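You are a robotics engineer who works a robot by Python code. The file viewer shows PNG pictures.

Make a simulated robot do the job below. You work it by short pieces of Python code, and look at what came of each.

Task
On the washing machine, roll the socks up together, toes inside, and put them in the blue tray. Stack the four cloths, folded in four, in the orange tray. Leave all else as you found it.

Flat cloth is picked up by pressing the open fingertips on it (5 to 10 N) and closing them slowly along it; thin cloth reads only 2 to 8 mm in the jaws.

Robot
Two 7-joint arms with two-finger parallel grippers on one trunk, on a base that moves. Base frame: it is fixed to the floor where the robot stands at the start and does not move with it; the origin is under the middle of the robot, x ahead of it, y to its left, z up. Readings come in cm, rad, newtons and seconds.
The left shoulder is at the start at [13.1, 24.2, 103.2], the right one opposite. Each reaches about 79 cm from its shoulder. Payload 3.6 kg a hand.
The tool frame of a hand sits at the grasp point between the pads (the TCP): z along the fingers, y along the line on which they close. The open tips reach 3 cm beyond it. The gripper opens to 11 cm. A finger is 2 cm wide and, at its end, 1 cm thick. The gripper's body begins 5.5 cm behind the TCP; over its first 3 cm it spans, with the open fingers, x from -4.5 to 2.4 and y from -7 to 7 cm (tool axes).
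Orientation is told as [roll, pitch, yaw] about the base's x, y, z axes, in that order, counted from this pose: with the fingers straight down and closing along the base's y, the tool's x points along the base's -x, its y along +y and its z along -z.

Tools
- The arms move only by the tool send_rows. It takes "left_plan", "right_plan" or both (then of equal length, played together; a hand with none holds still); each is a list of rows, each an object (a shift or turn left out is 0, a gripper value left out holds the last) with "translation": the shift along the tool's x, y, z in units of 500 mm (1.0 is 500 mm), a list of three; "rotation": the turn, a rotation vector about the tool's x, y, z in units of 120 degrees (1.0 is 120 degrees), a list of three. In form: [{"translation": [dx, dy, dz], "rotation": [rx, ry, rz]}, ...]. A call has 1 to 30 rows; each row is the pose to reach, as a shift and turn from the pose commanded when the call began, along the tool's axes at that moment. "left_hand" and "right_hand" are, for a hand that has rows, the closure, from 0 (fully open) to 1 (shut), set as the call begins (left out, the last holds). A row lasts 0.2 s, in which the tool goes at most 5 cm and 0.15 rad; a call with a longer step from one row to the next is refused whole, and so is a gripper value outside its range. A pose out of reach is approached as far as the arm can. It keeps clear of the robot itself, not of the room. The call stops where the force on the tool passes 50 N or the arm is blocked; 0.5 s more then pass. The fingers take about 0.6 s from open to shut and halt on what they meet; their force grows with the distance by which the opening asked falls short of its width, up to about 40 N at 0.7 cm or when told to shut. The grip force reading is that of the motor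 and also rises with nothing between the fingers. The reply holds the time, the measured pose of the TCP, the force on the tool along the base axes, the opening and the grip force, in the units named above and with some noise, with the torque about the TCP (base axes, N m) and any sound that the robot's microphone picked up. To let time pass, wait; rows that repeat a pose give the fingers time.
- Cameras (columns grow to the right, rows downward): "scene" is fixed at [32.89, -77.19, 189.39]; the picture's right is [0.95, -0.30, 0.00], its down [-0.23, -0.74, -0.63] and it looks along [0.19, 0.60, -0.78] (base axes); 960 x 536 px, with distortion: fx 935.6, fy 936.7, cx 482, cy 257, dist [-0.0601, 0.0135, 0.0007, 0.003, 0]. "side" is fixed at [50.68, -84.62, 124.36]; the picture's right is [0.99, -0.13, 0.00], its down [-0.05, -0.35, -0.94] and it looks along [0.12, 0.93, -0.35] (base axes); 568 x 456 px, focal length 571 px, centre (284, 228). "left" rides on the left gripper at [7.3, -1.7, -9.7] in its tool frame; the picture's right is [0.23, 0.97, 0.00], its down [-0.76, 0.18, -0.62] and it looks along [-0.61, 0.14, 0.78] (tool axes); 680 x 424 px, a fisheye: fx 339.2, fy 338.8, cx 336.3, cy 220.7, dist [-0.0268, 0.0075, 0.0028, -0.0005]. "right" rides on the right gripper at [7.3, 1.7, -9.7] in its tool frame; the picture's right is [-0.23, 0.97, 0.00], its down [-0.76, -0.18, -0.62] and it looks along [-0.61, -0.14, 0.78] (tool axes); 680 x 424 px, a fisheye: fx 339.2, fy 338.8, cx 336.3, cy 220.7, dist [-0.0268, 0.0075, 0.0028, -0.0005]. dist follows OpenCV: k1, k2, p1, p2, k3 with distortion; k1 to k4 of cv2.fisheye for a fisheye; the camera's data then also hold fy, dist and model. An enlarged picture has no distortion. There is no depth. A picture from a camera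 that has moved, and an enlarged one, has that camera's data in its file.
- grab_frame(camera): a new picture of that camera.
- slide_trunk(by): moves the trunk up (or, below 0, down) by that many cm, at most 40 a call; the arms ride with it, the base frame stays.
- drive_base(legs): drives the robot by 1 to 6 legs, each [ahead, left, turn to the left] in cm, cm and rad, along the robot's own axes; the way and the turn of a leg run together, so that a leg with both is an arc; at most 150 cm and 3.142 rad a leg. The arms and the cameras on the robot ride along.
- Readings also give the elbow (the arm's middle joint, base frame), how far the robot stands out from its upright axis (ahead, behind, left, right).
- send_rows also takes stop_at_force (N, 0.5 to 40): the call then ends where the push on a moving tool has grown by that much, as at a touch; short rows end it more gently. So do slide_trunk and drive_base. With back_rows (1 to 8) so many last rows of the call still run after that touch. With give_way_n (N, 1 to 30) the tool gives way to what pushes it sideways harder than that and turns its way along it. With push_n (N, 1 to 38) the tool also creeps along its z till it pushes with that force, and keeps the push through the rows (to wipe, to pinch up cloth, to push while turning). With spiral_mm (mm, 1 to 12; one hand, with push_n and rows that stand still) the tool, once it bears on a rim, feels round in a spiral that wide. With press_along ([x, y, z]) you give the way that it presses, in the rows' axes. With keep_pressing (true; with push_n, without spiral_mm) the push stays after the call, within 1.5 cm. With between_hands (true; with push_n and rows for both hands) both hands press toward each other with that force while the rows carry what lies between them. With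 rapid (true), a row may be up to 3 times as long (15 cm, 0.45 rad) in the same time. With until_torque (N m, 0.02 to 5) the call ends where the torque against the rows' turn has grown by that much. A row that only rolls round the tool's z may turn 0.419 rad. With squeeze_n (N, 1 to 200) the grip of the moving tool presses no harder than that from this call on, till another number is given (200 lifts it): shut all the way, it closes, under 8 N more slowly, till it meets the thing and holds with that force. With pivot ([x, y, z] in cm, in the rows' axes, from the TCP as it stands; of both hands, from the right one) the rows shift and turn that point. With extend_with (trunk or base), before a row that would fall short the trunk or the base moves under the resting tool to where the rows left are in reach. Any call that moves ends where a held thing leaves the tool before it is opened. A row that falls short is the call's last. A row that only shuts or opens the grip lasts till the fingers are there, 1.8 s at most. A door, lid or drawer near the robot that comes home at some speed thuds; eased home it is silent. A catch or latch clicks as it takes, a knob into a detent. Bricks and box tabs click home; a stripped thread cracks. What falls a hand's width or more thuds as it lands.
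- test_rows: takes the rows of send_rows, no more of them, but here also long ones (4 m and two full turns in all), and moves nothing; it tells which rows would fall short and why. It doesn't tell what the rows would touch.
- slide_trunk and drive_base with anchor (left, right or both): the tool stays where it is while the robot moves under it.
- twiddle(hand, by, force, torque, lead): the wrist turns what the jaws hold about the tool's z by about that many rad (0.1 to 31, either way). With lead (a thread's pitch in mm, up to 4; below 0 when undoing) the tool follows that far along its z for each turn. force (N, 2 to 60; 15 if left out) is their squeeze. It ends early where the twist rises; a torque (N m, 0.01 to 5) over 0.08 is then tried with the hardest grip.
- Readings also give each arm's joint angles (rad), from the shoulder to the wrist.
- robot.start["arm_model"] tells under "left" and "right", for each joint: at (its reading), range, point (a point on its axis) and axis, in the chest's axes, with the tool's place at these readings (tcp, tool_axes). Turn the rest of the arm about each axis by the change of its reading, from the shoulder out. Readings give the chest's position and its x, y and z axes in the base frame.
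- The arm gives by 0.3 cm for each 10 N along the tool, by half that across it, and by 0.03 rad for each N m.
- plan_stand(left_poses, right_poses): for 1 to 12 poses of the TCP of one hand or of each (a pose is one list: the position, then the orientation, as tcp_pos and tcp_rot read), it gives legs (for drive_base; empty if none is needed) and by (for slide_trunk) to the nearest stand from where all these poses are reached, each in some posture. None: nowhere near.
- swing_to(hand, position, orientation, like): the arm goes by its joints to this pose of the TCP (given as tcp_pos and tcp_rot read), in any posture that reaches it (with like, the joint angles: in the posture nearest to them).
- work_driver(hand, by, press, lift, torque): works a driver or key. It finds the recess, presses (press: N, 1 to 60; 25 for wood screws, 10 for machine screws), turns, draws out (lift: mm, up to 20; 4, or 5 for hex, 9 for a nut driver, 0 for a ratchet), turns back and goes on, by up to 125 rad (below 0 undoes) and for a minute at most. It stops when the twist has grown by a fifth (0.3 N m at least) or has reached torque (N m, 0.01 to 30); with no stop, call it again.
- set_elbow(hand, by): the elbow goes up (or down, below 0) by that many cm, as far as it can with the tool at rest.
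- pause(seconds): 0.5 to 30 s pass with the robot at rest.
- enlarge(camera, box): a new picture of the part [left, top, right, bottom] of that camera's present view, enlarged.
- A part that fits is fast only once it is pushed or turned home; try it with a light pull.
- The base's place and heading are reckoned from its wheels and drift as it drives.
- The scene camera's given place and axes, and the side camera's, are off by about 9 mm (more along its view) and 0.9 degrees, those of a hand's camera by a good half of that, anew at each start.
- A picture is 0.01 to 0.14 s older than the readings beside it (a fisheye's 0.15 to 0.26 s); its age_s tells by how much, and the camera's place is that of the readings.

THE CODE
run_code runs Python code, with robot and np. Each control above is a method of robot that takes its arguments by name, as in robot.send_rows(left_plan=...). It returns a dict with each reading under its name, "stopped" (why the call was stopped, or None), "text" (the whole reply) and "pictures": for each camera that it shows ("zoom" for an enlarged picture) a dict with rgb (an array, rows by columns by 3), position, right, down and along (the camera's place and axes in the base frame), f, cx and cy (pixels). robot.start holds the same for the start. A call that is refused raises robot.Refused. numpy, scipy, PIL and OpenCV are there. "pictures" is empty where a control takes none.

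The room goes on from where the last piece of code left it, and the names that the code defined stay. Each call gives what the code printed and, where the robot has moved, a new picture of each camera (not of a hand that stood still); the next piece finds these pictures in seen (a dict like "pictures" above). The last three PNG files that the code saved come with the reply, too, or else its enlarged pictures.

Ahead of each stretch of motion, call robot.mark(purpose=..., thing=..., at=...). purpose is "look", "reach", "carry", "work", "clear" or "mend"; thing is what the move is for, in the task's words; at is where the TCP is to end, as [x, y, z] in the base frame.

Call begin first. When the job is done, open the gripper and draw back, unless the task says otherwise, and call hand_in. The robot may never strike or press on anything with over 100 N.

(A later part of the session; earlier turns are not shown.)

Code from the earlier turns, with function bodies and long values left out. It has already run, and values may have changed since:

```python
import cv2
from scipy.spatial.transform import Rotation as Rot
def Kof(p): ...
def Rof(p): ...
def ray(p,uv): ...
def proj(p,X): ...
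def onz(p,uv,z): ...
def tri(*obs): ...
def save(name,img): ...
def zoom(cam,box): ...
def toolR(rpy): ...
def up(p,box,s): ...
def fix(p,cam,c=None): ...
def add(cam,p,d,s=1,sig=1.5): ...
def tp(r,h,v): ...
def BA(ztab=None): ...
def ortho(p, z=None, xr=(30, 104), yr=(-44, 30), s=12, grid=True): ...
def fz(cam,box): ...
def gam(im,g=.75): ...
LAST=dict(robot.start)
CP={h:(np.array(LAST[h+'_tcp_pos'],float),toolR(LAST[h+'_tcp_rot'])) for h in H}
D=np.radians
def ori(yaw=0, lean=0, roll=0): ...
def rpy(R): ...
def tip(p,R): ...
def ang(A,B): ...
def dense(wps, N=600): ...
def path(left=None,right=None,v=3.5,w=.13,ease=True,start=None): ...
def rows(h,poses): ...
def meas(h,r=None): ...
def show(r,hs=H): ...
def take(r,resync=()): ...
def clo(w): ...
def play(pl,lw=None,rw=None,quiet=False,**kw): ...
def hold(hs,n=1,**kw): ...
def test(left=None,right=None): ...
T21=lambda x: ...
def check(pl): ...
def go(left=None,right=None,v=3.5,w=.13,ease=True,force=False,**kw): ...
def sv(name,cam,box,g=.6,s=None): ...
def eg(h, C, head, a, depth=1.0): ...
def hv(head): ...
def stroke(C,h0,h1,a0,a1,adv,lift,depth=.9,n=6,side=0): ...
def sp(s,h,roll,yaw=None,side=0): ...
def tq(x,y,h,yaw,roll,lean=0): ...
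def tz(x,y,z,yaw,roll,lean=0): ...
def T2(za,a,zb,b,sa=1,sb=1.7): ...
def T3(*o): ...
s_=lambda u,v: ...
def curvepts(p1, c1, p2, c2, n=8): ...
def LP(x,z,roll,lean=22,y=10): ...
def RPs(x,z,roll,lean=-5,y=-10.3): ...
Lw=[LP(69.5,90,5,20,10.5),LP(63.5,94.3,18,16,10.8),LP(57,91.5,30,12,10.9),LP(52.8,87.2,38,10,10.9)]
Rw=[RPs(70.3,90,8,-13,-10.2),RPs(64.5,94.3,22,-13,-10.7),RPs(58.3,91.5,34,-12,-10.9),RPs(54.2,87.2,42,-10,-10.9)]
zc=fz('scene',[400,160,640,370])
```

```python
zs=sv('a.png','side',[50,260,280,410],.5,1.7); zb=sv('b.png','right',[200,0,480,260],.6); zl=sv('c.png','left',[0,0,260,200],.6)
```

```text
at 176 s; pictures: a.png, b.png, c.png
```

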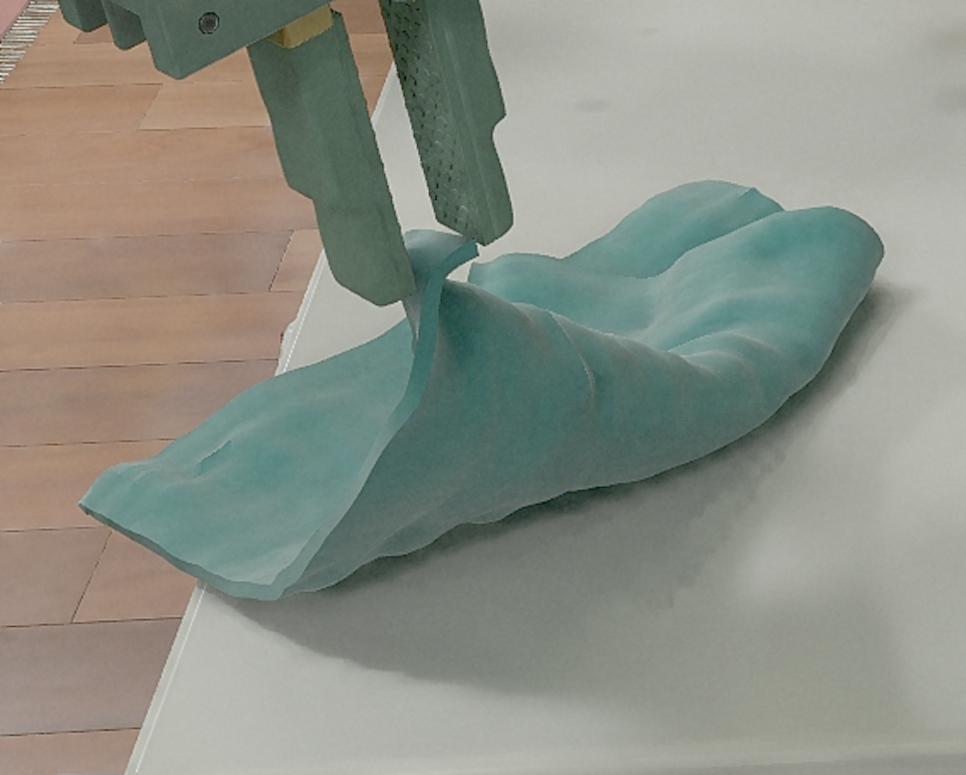

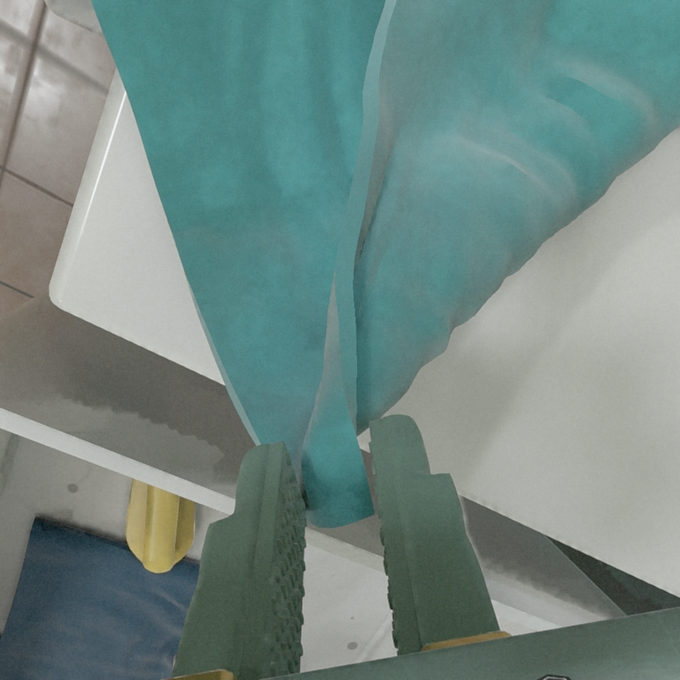

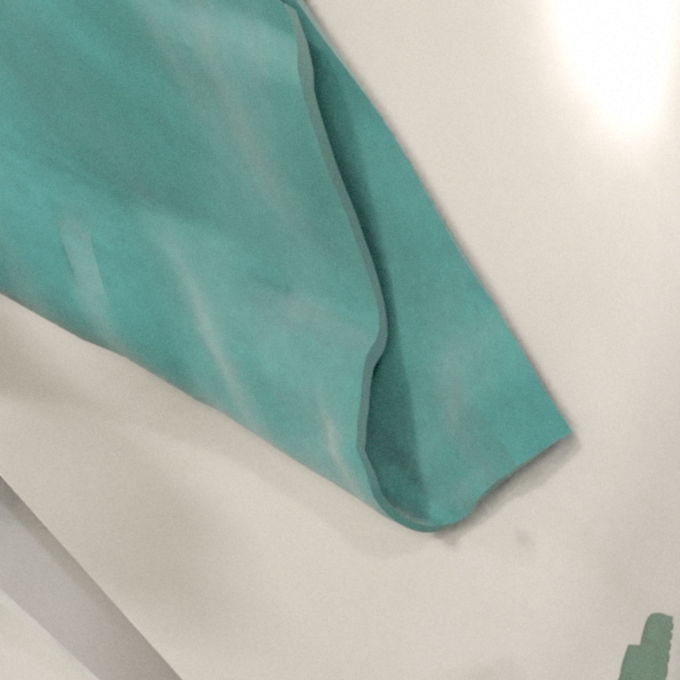

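```python
robot.mark(purpose='mend',thing='regrip the corner of the teal cloth',at=[44,-34,98])
p0,R0=CP['right']
r=go(right=[(p0+R0[:,2]*1.8,R0)],v=1.8,ease=False)
r=hold(['right'],2,rw=0,squeeze_n=25)
zs=sv('a.png','side',[50,260,280,410],.5,1.5); zb=sv('b.png','right',[200,0,480,260],.6)
```

```text
t 176.3 rows 2 wall 2
  right [ 43.96 -34.21  98.33] rpy [  9.   0. -50.] F [-0.1, -0.2, 0.0] w 1.83 g 0.5
t 177.6 rows 2 wall 3
  right [ 43.96 -34.19  98.36] rpy [ 10.   0. -50.] F [0.3, -0.2, -0.1] w 1.18 g 22.6
at 178 s; pictures: scene, right, side, a.png, b.png
```

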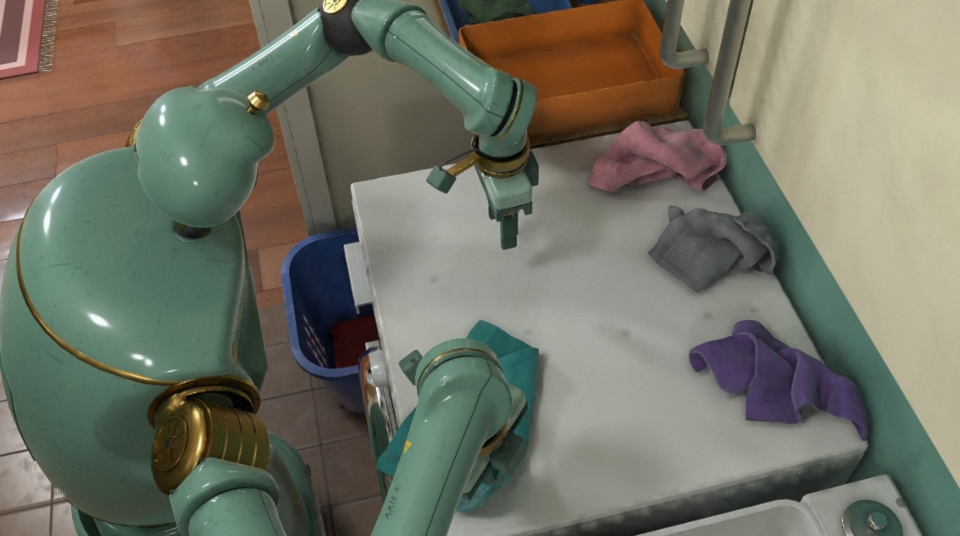

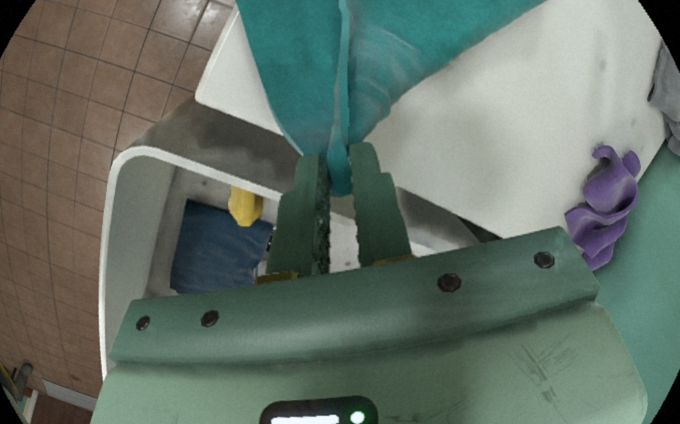

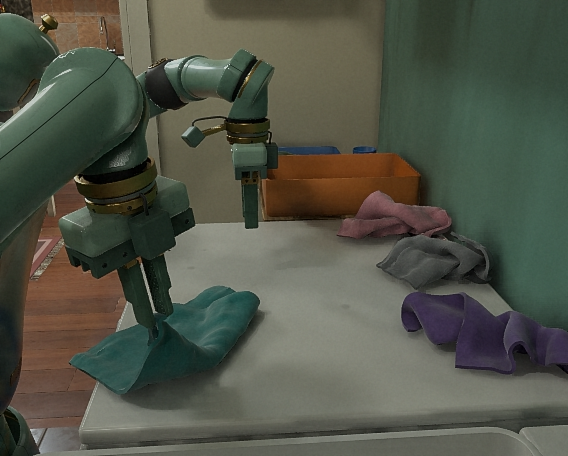

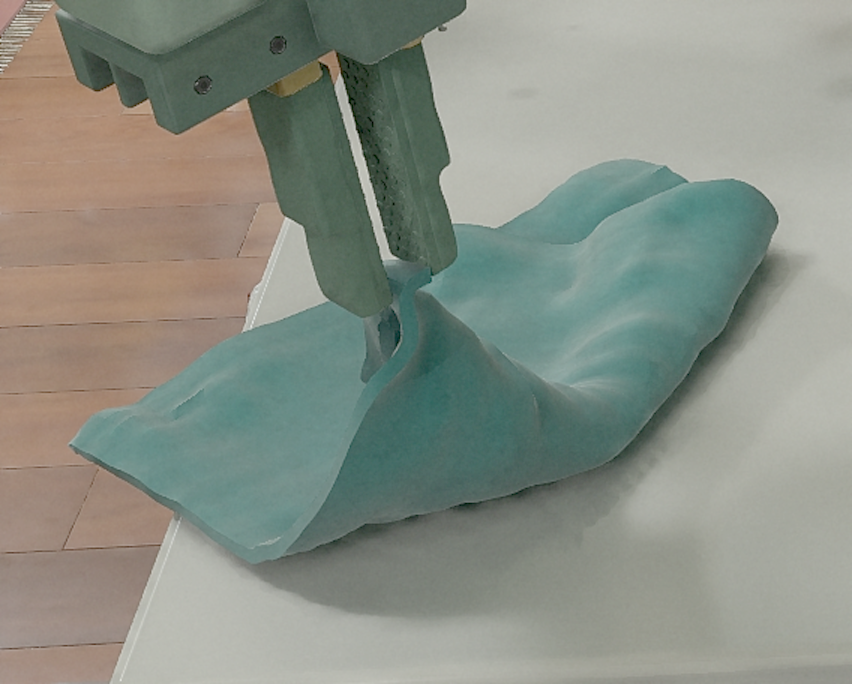

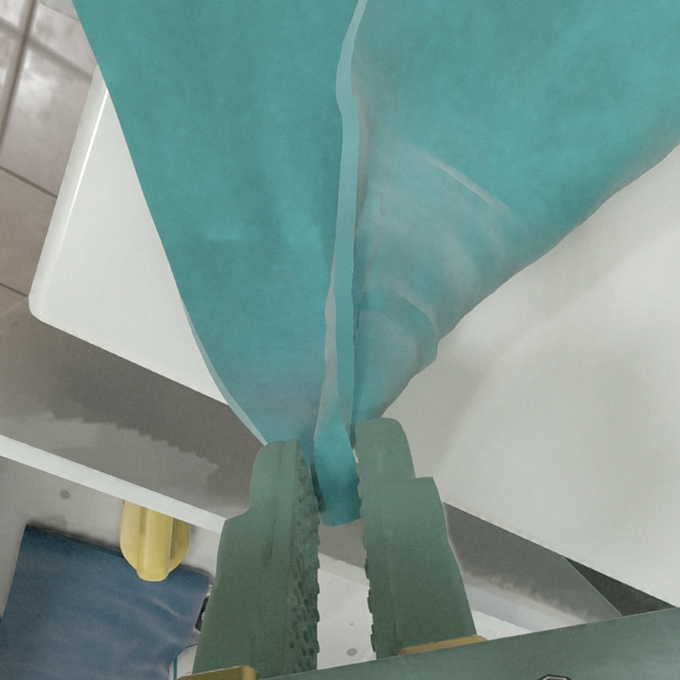

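```python
robot.mark(purpose='mend',thing='rehang the teal cloth',at=[53,-10,120])
for ln in(50,55,60,65):
    Lw=[tip([57,5,96],ori(-40,15,-10)),tip([59,9,100],ori(-85,45,0)),tip([60,10,101.8],ori(-110,62,0))]
    Rw=[tip([48,-27,102],ori(-25,20,5)),tip([53,-15,114],ori(15,45)),tip([54,-9,119],ori(41,ln))]
    t=check(path(Lw,Rw,v=3.5,w=.12)); print(ln,t)
    if t is None: break
r=go(Lw,Rw,v=3.5,w=.12,lw=4)
r=robot.pause(seconds=1.0); take(r)
zs=sv('a.png','side',[150,30,350,310],.5,1.7); zc=sv('b.png','scene',[400,100,620,345],.55); zb=sv('c.png','left',[170,0,520,300],.7)
```

```text
50 left hand would fall short: row 20 (row 20: joint 5 at its end (1 is at the shoulder); short by 0.2 cm and 0.052 rad; another posture of the arm reaches the last pose; with extend_with the robot looks for a place from which the rows are in reach)
right hand would fall short: row 19, 20 (row 19: joint 1, 7 at its end (1 is at the shoulder); short by 0.9 cm and 0.07 rad; another posture of the arm reaches the last pose; with extend_with the robot looks for a place from which the rows are in reach)
55 left hand would fall short: row 20 (row 20: joint 5 at its end (1 is at the shoulder); short by 0.2 cm and 0.052 rad; another posture of the arm reaches the last pose; with extend_with the robot looks for a place from which the rows are in reach)
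60 left hand would fall short: row 20 (row 20: joint 5 at its end (1 is at the shoulder); short by 0.2 cm and 0.052 rad; another posture of the arm reaches the last pose; with extend_with the robot looks for a place from which the rows are in reach)
65 left hand would fall short: row 20 (row 20: joint 5 at its end (1 is at the shoulder); short by 0.3 cm and 0.052 rad; another posture of the arm reaches the last pose; with extend_with the robot looks for a place from which the rows are in reach)
Traceback (most recent call last):
  File "code79", line 8, in <module>
    r=go(Lw,Rw,v=3.5,w=.12,lw=4)
  File "code15", line 8, in go
    if t and not force: raise RuntimeError(t)
                        ^^^^^^^^^^^^^^^^^^^^^
RuntimeError: left hand would fall short: row 20 (row 20: joint 5 at its end (1 is at the shoulder); short by 0.3 cm and 0.052 rad; another posture of the arm reaches the last pose; with extend_with the robot looks for a place from which the rows are in reach)
at 178 s; pictures: scene, side
```

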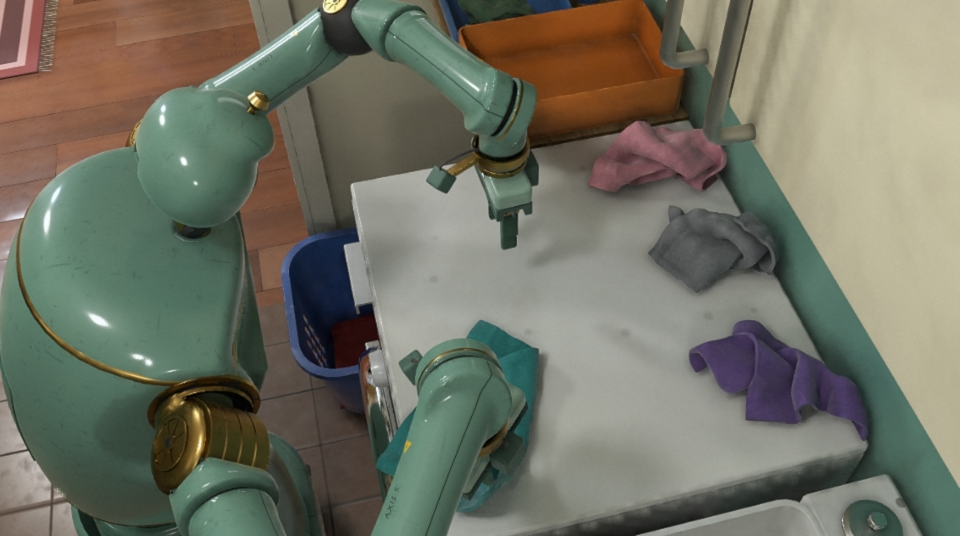

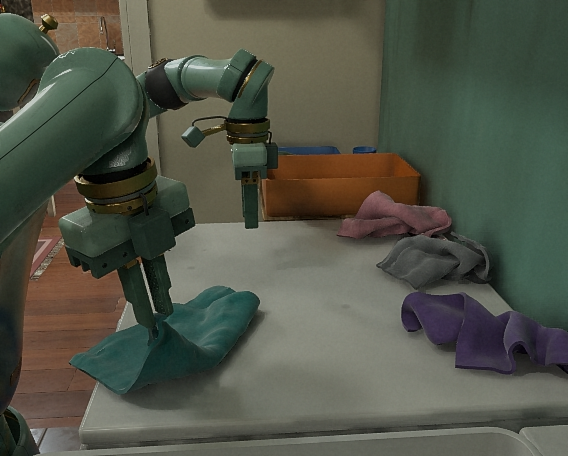

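```python
Lw=[tip([57,6,96],ori(-40,15,-10)),tip([58,11,99],ori(-75,38,0)),tip([59,13,100.5],ori(-95,52,0))]
Rw=[tip([48,-27,102],ori(-25,20,5)),tip([53,-15,114],ori(15,45)),tip([54,-9,119],ori(40,58))]
r=go(Lw,Rw,v=3.5,w=.12,lw=4)
r=robot.pause(seconds=1.0); take(r); print(r['left_joint angles'],r['left_elbow'])
zs=sv('a.png','side',[150,30,350,310],.5,1.7); zc=sv('b.png','scene',[400,100,620,345],.55); zb=sv('c.png','left',[170,0,520,300],.7)
```

```text
t 181.9 rows 19 wall 10
  left [ 59.24  15.39 102.29] rpy [  1. -52. -96.] F [0.2, -0.2, -0.2] w 4.0 g 0.0
  right [ 52.18 -10.55 120.68] rpy [ -0. -58.  40.] F [0.9, -0.2, 0.7] w 0.99 g 22.0
[1.799, 0.675, -0.747, 1.487, 2.714, -1.998, -0.037] [41.11, 42.1, 96.02]
at 185 s; pictures: scene, right, left, side, a.png, b.png, c.png
```

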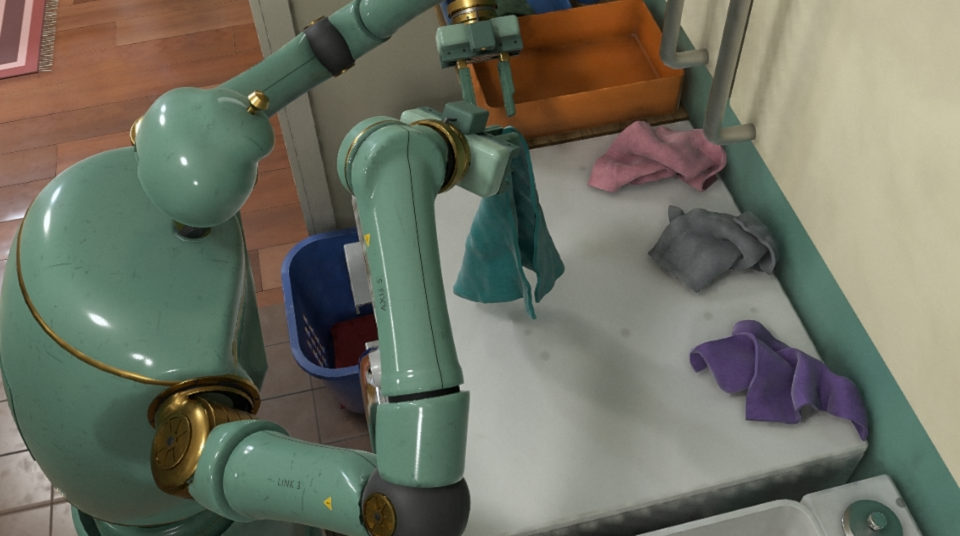

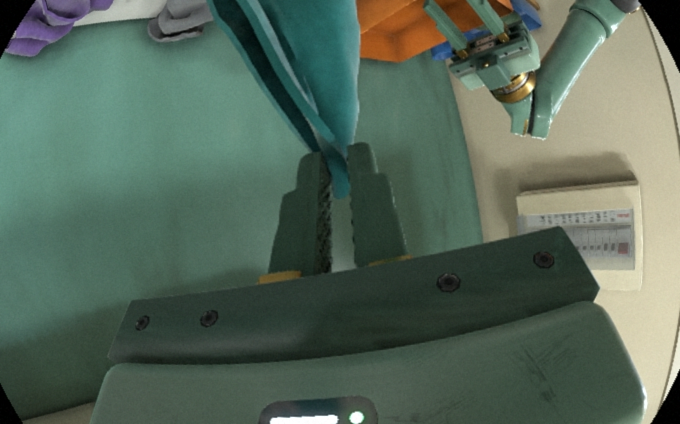

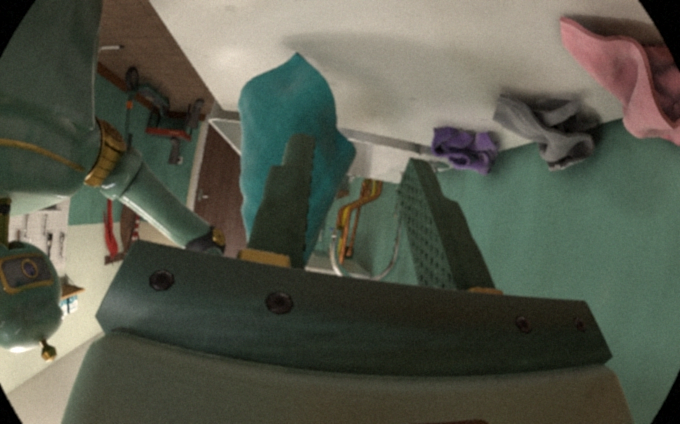

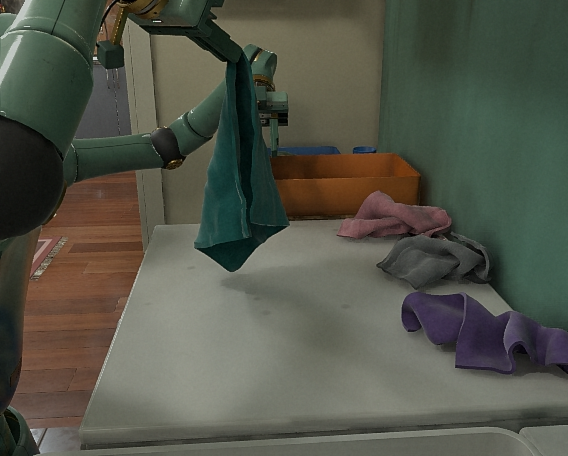

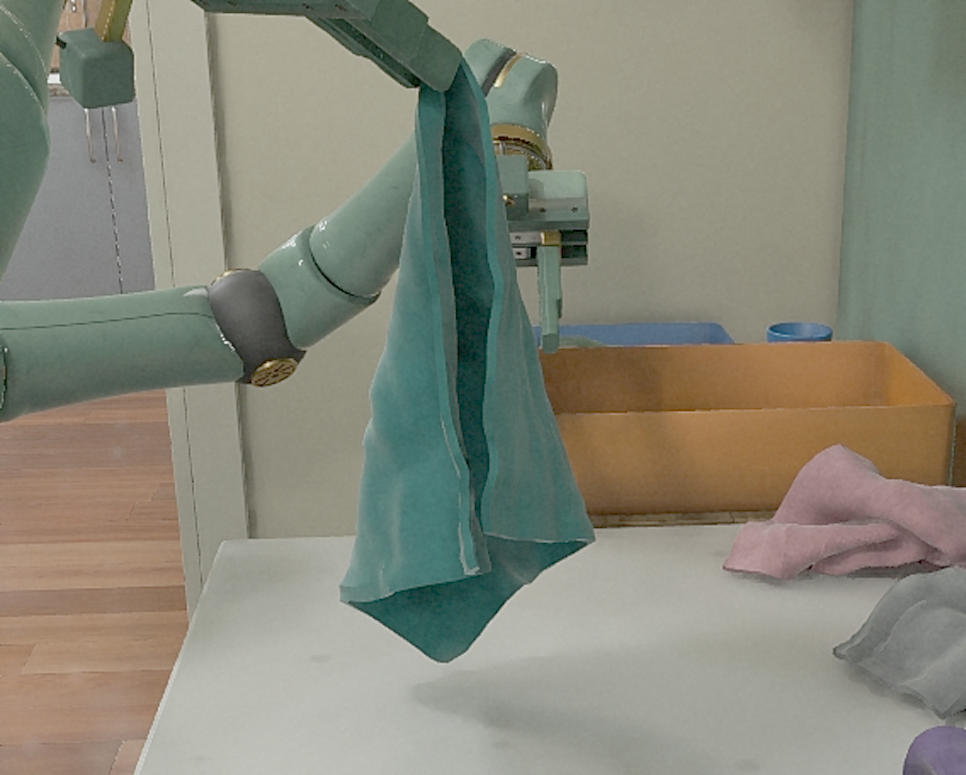

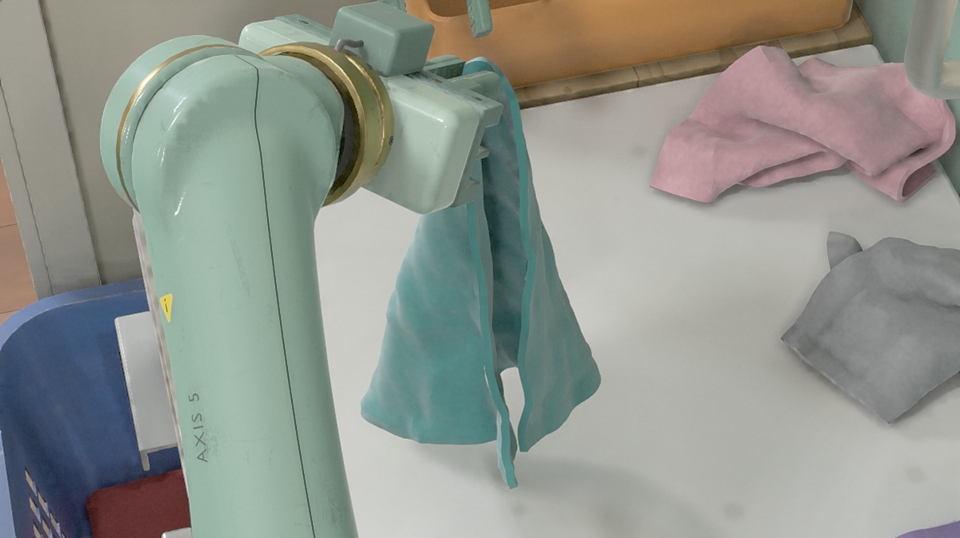

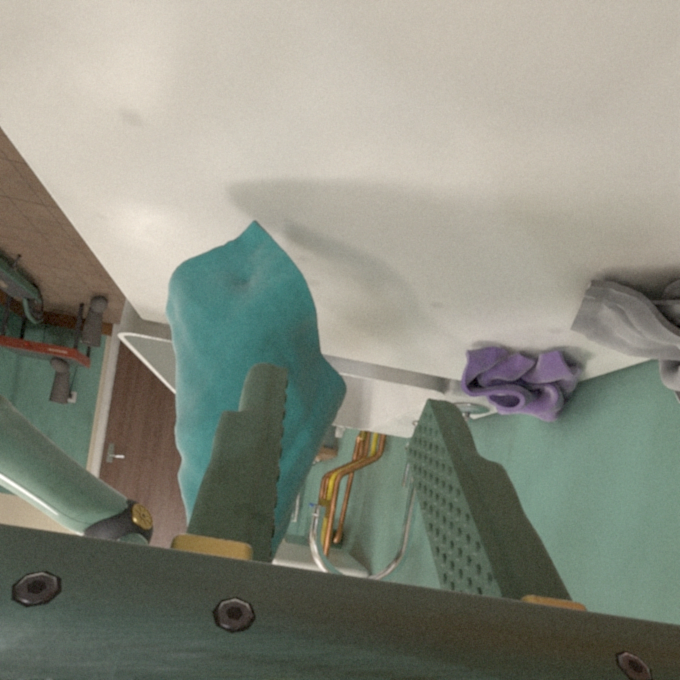

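```python
robot.mark(purpose='work',thing='turn the hanging teal cloth to the left hand',at=[52,-11,121])
p0,R0=CP['right']
W=[(p0+[0,0,.5*k/4],R0@Rot.from_euler('z',D(45*k)).as_matrix()) for k in(1,2,3,4)]
r=go(right=W,w=.148)
r=robot.pause(seconds=1.0); take(r)
zs=sv('a.png','side',[150,30,350,310],.5,1.7); zc=sv('b.png','scene',[400,100,620,345],.55); zb=sv('c.png','left',[170,0,520,300],.7)
```

```text
t 190.2 rows 23 wall 12
  right [ 52.23 -10.51 121.11] rpy [  -0.   58. -140.] F [0.4, -0.2, 0.7] w 1.02 g 23.3
at 192 s; pictures: scene, right, side, a.png, b.png, c.png
```

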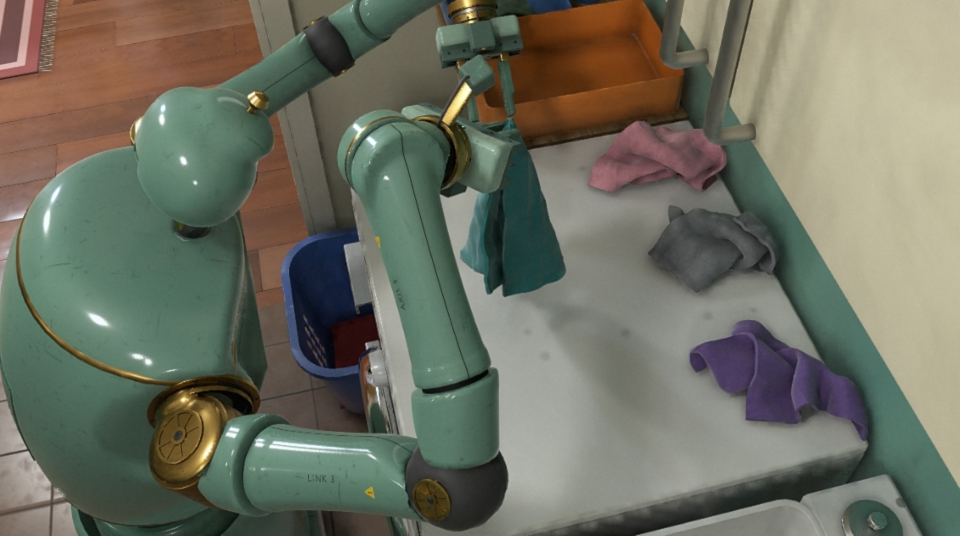

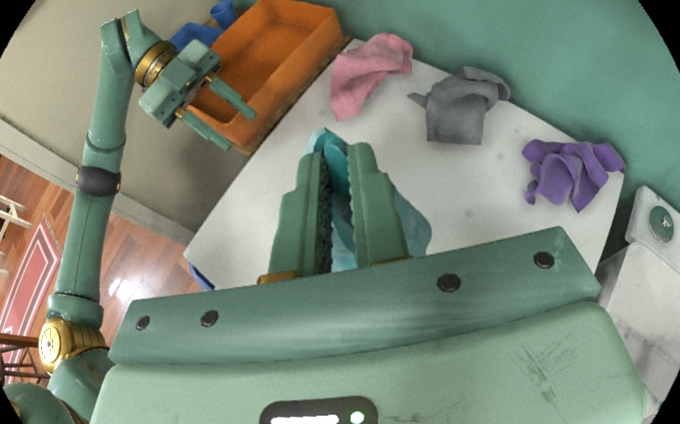

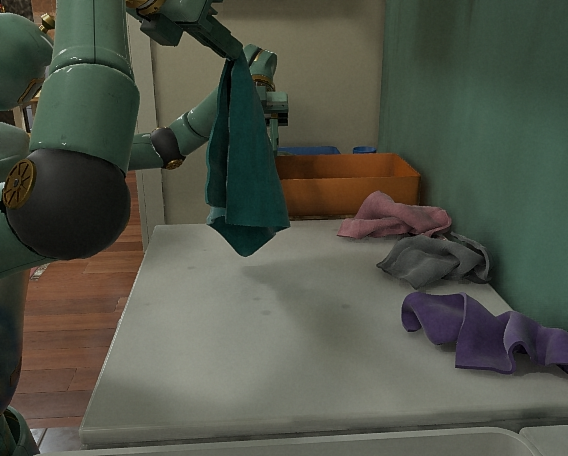

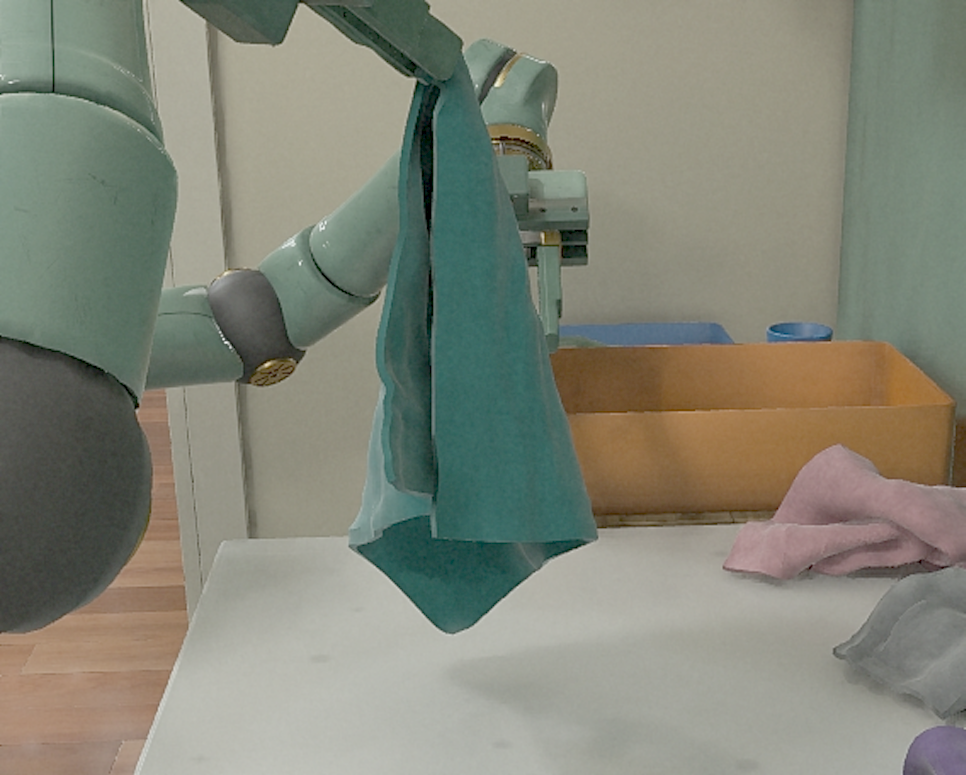

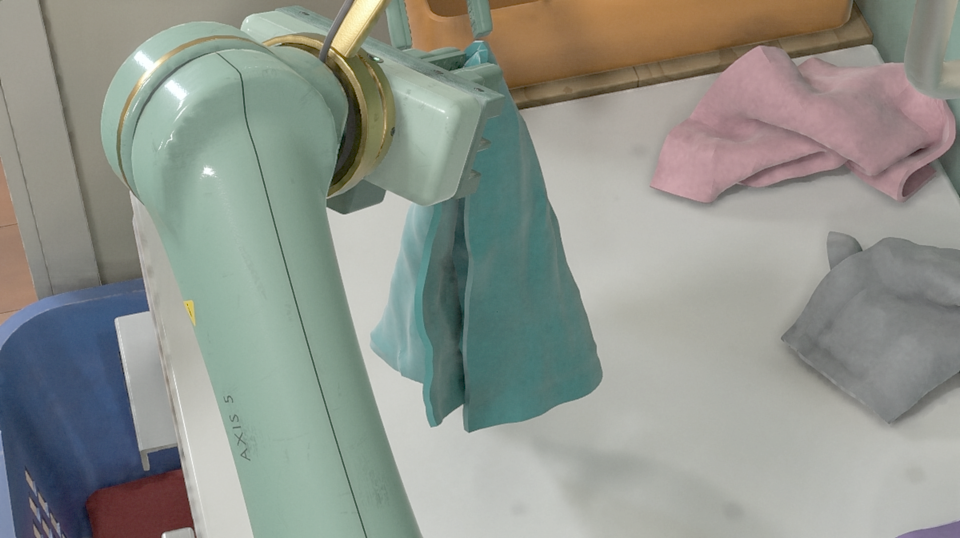

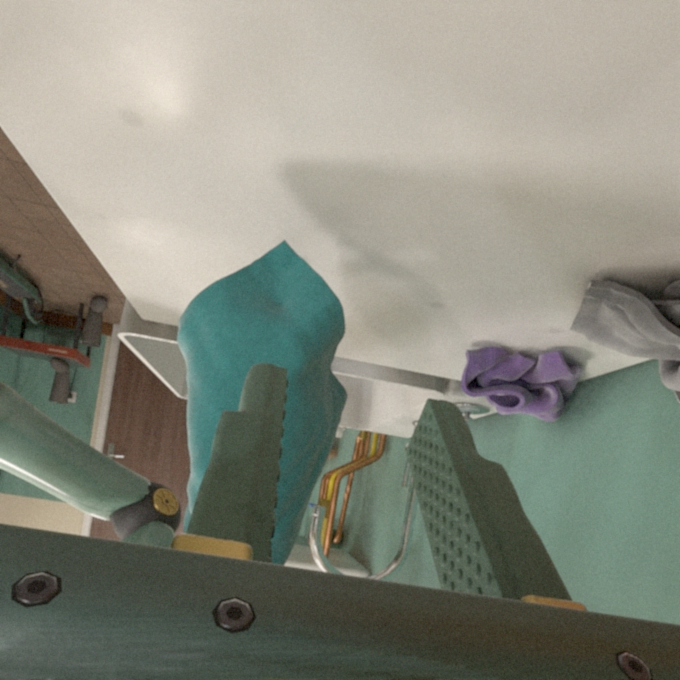

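```python
s_=lambda u,v:(zs,(u/1.7,v/1.7))
print('near corner',T3(s_(392,487),(zc,(433,427))),'far corner',T3(s_(433,540),(zc,(467,432))),'bottom',T3(s_(452,632),(zb,(286,241))))
def hang(head,lean,spin): return ori(head,lean,0)@Rot.from_euler('z',D(spin)).as_matrix()
for tp_,hd,ln,spn in[((58,-20,118),-50,65,120),((58,-20,118),-70,70,120),((60,-22,117),-60,70,90),((56,-26,117),-70,65,90),((56,-26,117),-90,75,90)]:
    print(tp_,hd,ln,spn,check(path(right=[tip([56,-15,119],hang((40+hd)/2,62,(180+spn)/2)),tip(tp_,hang(hd,ln,spn))])))
```

```text
near corner (array([ 50.41, -14.69, 100.33]), array([0.55, 0.55])) far corner (array([ 52.47, -13.41,  97.16]), array([0.32, 0.32])) bottom (array([54.23, -3.52, 87.88]), array([0.3, 0.3]))
(58, -20, 118) -50 65 120 right hand would fall short: row 12 (row 12: joint 1, 5 at its end (1 is at the shoulder); short by 0.3 cm and 0.052 rad; another posture of the arm reaches the last pose; with extend_with the robot looks for a place from which the rows are in reach)
(58, -20, 118) -70 70 120 right hand would fall short: row 12, 13, 14, 15 (row 12: joint 1, 5 at its end (1 is at the shoulder); short by 0.6 cm and 0.14 rad; the last pose is in reach with the trunk moved by 5.0 cm; with extend_with the robot looks for a place from which the rows are in reach)
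(60, -22, 117) -60 70 90 right hand would fall short: row 14, 15 (row 14: joint 1, 5 at its end (1 is at the shoulder); short by 1.1 cm and 0.122 rad; another posture of the arm reaches the last pose; with extend_with the robot looks for a place from which the rows are in reach)
(56, -26, 117) -70 65 90 right hand would fall short: row 12, 13, 14, 15 (row 12: joint 1, 5 at its end (1 is at the shoulder); short by 1.3 cm and 0.122 rad; the last pose is in reach with the trunk moved by 5.0 cm; with extend_with the robot looks for a place from which the rows are in reach)
(56, -26, 117) -90 75 90 right hand would fall short: row 12, 13, 14, 15, 16, 17, 18 (row 12: joint 1, 5 at its end (1 is at the shoulder); short by 1.1 cm and 0.14 rad; another posture of the arm reaches the last pose; with extend_with the robot looks for a place from which the rows are in reach)
at 192 s; pictures: scene, side
```

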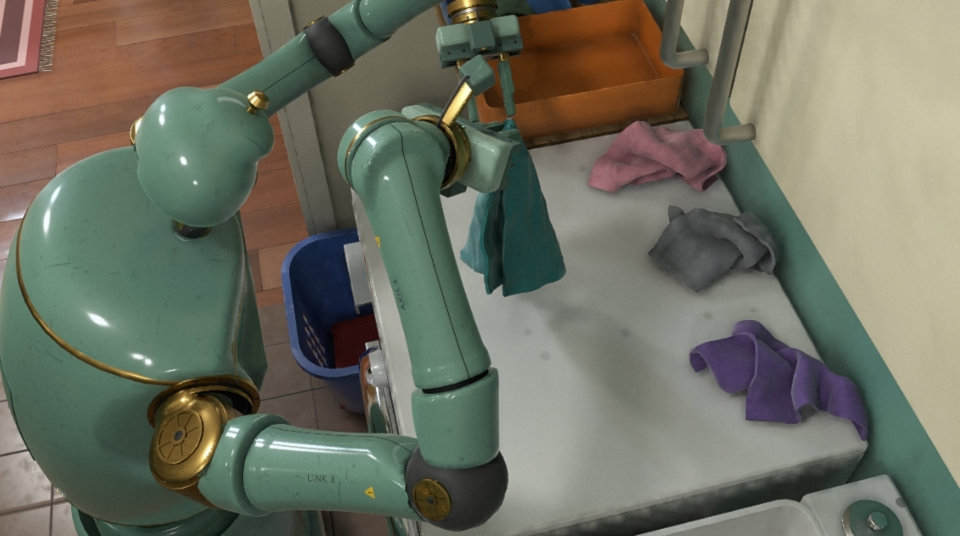

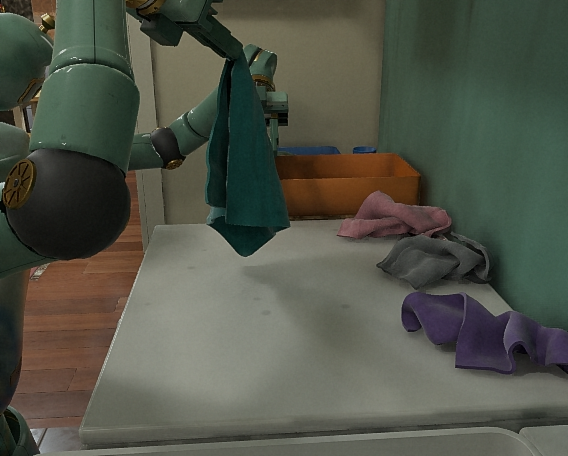

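```python
ps=robot.grab_frame(camera='scene')['pictures']['scene']
pd=robot.grab_frame(camera='side')['pictures']['side']
pl_=robot.grab_frame(camera='left')['pictures']['left']
from PIL import Image
Image.fromarray(ps['rgb']).save('/tmp/a_scene.png')
Image.fromarray(pd['rgb']).resize((1136,912),Image.LANCZOS).save('/tmp/a_side.png')
Image.fromarray(pl_['rgb']).resize((1020,636),Image.LANCZOS).save('/tmp/a_left.png')
print(LAST['text'] if isinstance(LAST,dict) and 'text' in LAST else LAST)
```

```text
time: 191.3
left_tcp_pos: [59.24, 15.4, 102.29]
left_tcp_rot: [0.007, -0.909, -1.665]
left_contact_force: [0.1, -0.1, -0.4]
left_mean force: [0.1, -0.15, -0.39]
left_moment: [-0.03, -0.01, -0.01]
left_width: 4.0
left_gripper_force: 0.0
left_joint angles: [1.798, 0.675, -0.747, 1.487, 2.714, -1.998, -0.037]
left_elbow: [41.11, 42.1, 96.02]
right_tcp_pos: [52.24, -10.51, 121.11]
right_tcp_rot: [0.0, 1.005, -2.444]
right_contact_force: [0.7, 0.1, 0.6]
right_mean force: [0.64, -0.13, 0.57]
right_moment: [-0.09, 0.13, 0.02]
right_width: 1.02
right_gripper_force: 23.9
right_joint angles: [2.363, 0.623, -0.84, 1.817, -2.182, 1.915, 0.014]
right_elbow: [39.1, -40.6, 110.19]
trunk travel left (down, up): [-10.0, 66.3]
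robot x, y, heading: [0.05, 0.16, 0.003]
stands out: [66.0, 27.0, 50.0, 48.0]
chest position: [13.68, -0.0, 98.67]
chest axes: [[0.9256, 0.0, -0.3785], [0.0, 1.0, 0.0], [0.3785, 0.0, 0.9256]]
at 192 s; pictures: a_scene.png, a_side.png, a_left.png
```

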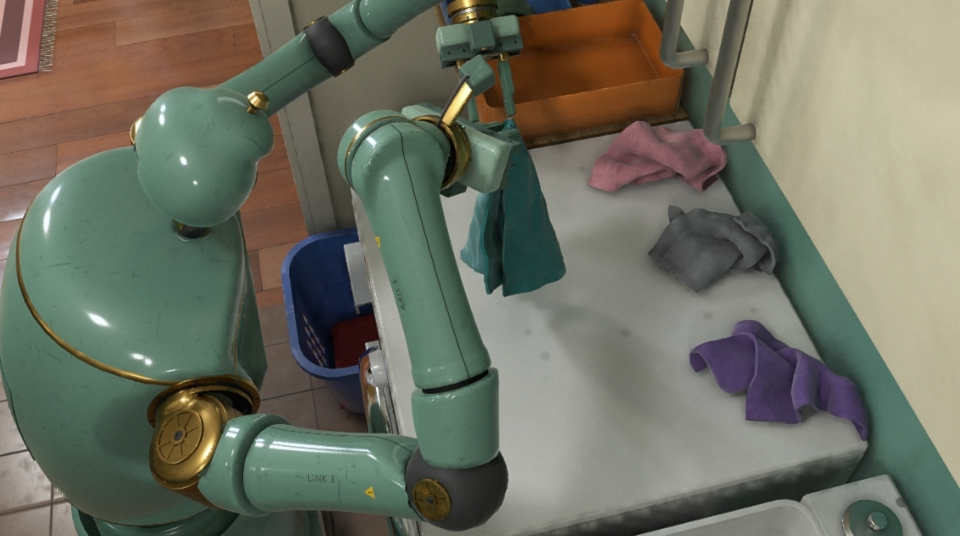

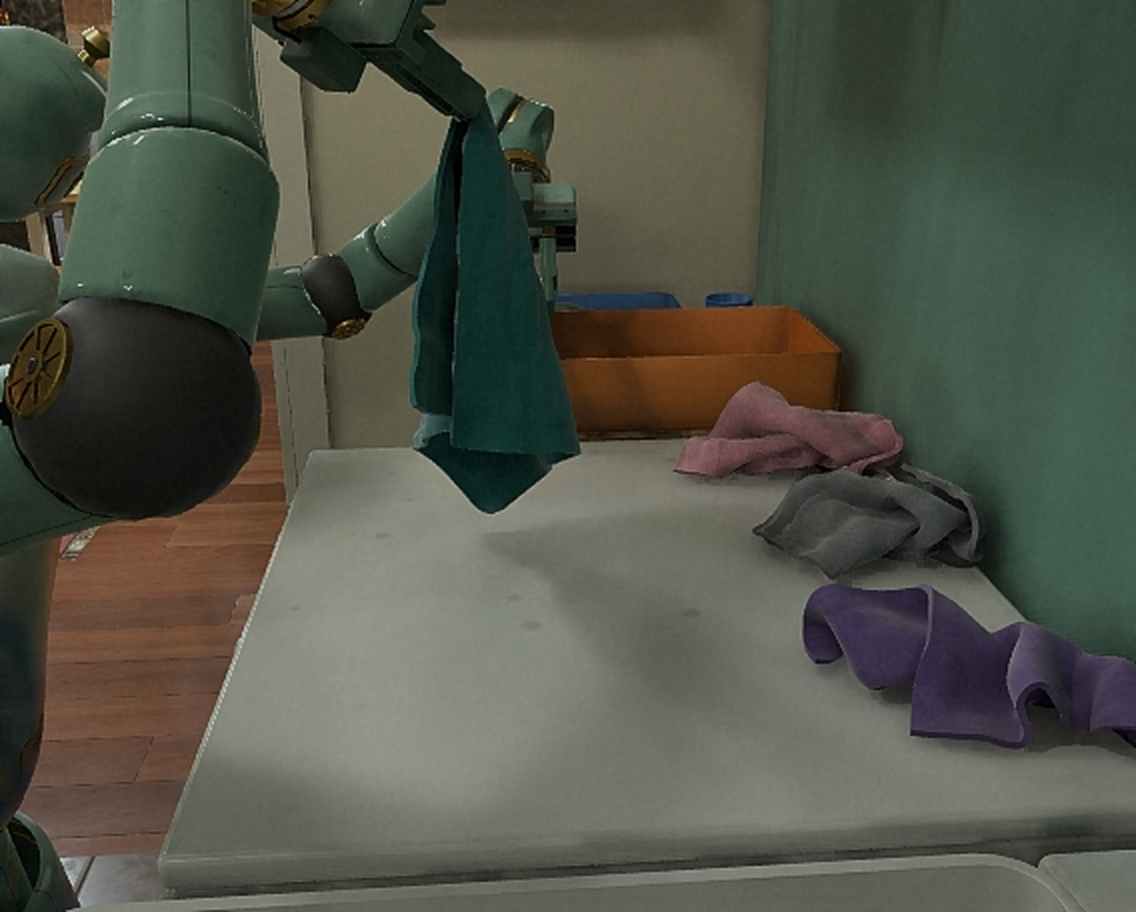

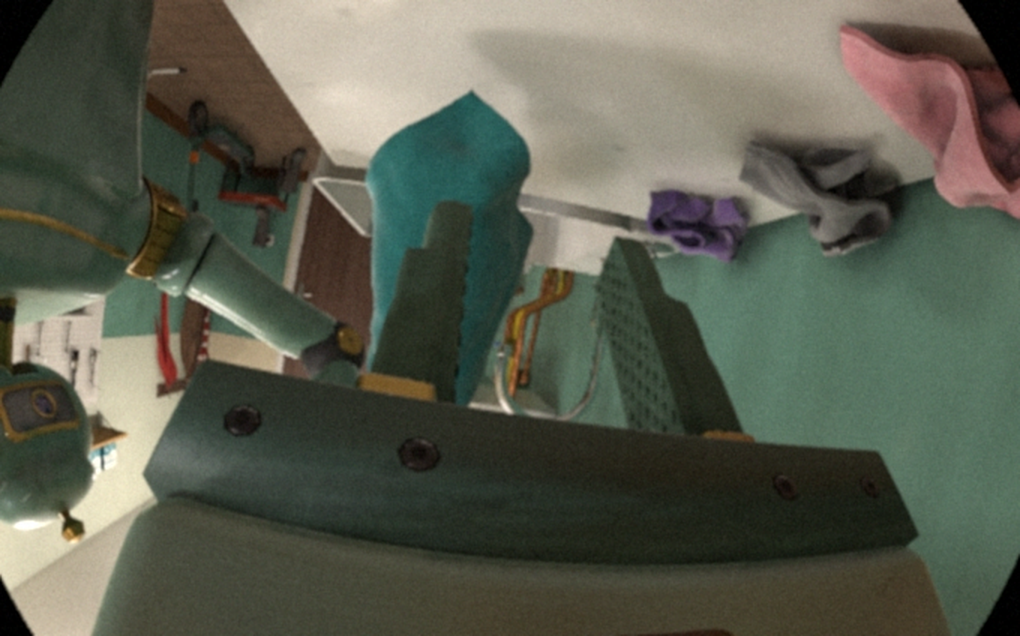

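```python
import time,datetime
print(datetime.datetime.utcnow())
for P,hd,ln in [((60,-12,119),-35,62),((62,-12,119),-40,65),((62,-15,119),-45,65),((60,-10,119),-30,60),((62,-12,119),-50,68)]:
    Rr=hang(hd,ln,180)
    rel=Rot.from_euler('z',D(hd-40)).apply([-3.6,-5.7,-19.2]); c=np.array(P)+rel
    t=check(path(right=[tip(P,Rr)]))
    print(P,hd,ln,'corner',c.round(1),'R:',t and t[:200])
    if t: continue
    for lh,ll in [(hd+15,60),(hd,60),(hd-15,60)]:
        RL=ori(lh,ll,0)
        pre=c-5*RL[:,2]
        pl=path(left=[tip(pre,RL),tip(c+2*RL[:,2],RL)],right=[tip(P,Rr),tip(P,Rr)])
        t=check(pl); print('    L',lh,ll,t and t[:260])
a=sv('z1','side',[180,20,300,120],.6,1.2)
b=sv('z2','side',[180,170,310,270],.6,1.2)
pr=robot.grab_frame(camera='right')['pictures']['right']; save('z3',gam(cv2.resize(pr['rgb'],None,fx=1.5,fy=1.5),.7))
```

```text
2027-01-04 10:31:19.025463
(60, -12, 119) -35 62 corner [ 53.6 -10.   99.8] R: None
    L -20 60 left hand would fall short: row 11 (row 11: the arm would meet the robot's body; short by 0.5 cm and 0.035 rad; another posture of the arm reaches the last pose; with extend_with the robot looks for a place from which the rows are in reach)
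    L -35 60 None
    L -50 60 None
(62, -12, 119) -40 65 corner [55.8 -9.4 99.8] R: None
    L -25 60 None
    L -40 60 None
    L -55 60 None
(62, -15, 119) -45 65 corner [ 56.  -11.9  99.8] R: None
    L -30 60 None
    L -45 60 None
    L -60 60 None
(60, -10, 119) -30 60 corner [53.4 -8.6 99.8] R: None
    L -15 60 left hand would fall short: row 12 (row 12: the arm would meet the robot's body; short by 1.4 cm and 0.14 rad; another posture of the arm reaches the last pose; with extend_with the robot looks for a place from which the rows are in reach)
    L -30 60 None
    L -45 60 None
(62, -12, 119) -50 68 corner [56.3 -8.4 99.8] R: None
    L -35 60 None
    L -50 60 None
    L -65 60 None
Traceback (most recent call last):
  File "code84", line 14, in <module>
    a=sv('z1','side',[180,20,300,120],.6,1.2)
  File "code15", line 15, in sv
    save(name,gam(cv2.resize(a['rgb'],None,fx=s,fy=s,interpolation=cv2.INTER_CUBIC),g)); return a
    ~~~~^^^^^^^^^^^^^^^^^^^^^^^^^^^^^^^^^^^^^^^^^^^^^^^^^^^^^^^^^^^^^^^^^^^^^^^^^^^^^^^
  File "code3", line 2, in save
    def save(name,img): Image.fromarray(np.ascontiguousarray(img)).save(name)
                        ~~~~~~~~~~~~~~~~~~~~~~~~~~~~~~~~~~~~~~~~~~~~~~~^^^^^^
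ValueError: unknown file extension:
at 192 s; pictures: scene, side, 394_zoom.png
```

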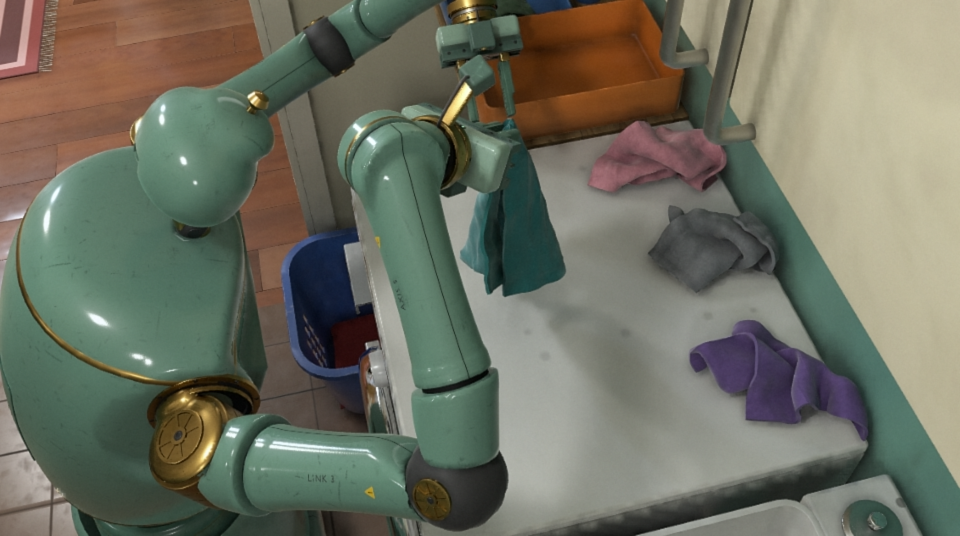

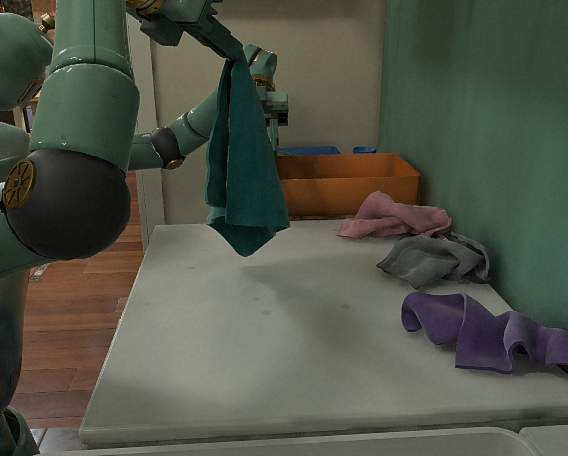

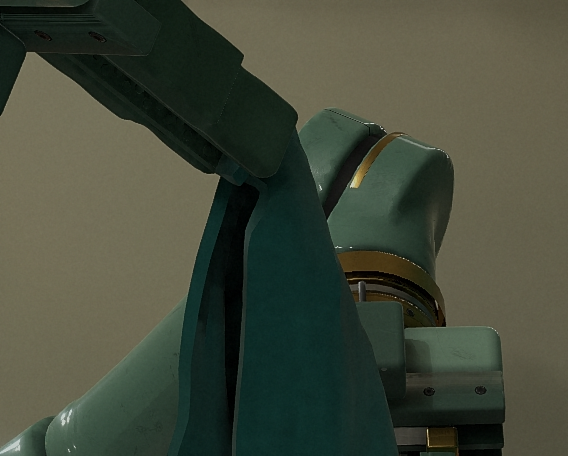

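```python
robot.mark(purpose='reach',thing='teal cloth, second corner',at=[49,-1,104])
RL=ori(-45,58,0)
r=go(left=[tip([52.5,7,102],ori(-70,55,0)),tip([50.5,-1.5,102.5],RL)],
     right=[tip([59,-11,119.3],hang(-5,63,180)),tip([62,-12,119],hang(-50,68,180))],v=3,w=.11,lw=4)
zd=sv('/tmp/z1.png','side',[170,130,400,310],.6,1.8)
zs=sv('/tmp/z2.png','scene',[400,130,720,340],.7,1)
pl_=fix(robot.grab_frame(camera='left')['pictures']['left'],'left'); save('/tmp/z3.png',gam(cv2.resize(pl_['rgb'],None,fx=1.5,fy=1.5),.7))
```

```text
t 195.6 rows 16 wall 8
  left [ 48.7    0.37 104.12] rpy [ -0. -58. -45.] F [-0.2, 0.3, -0.3] w 4.0 g 0.1
  right [ 60.39  -9.78 120.11] rpy [  1.  68. 131.] F [1.2, -0.6, -2.2] w 0.37 g 23.5
at 196 s; pictures: scene, right, left, side, z1.png, z2.png, z3.png
```

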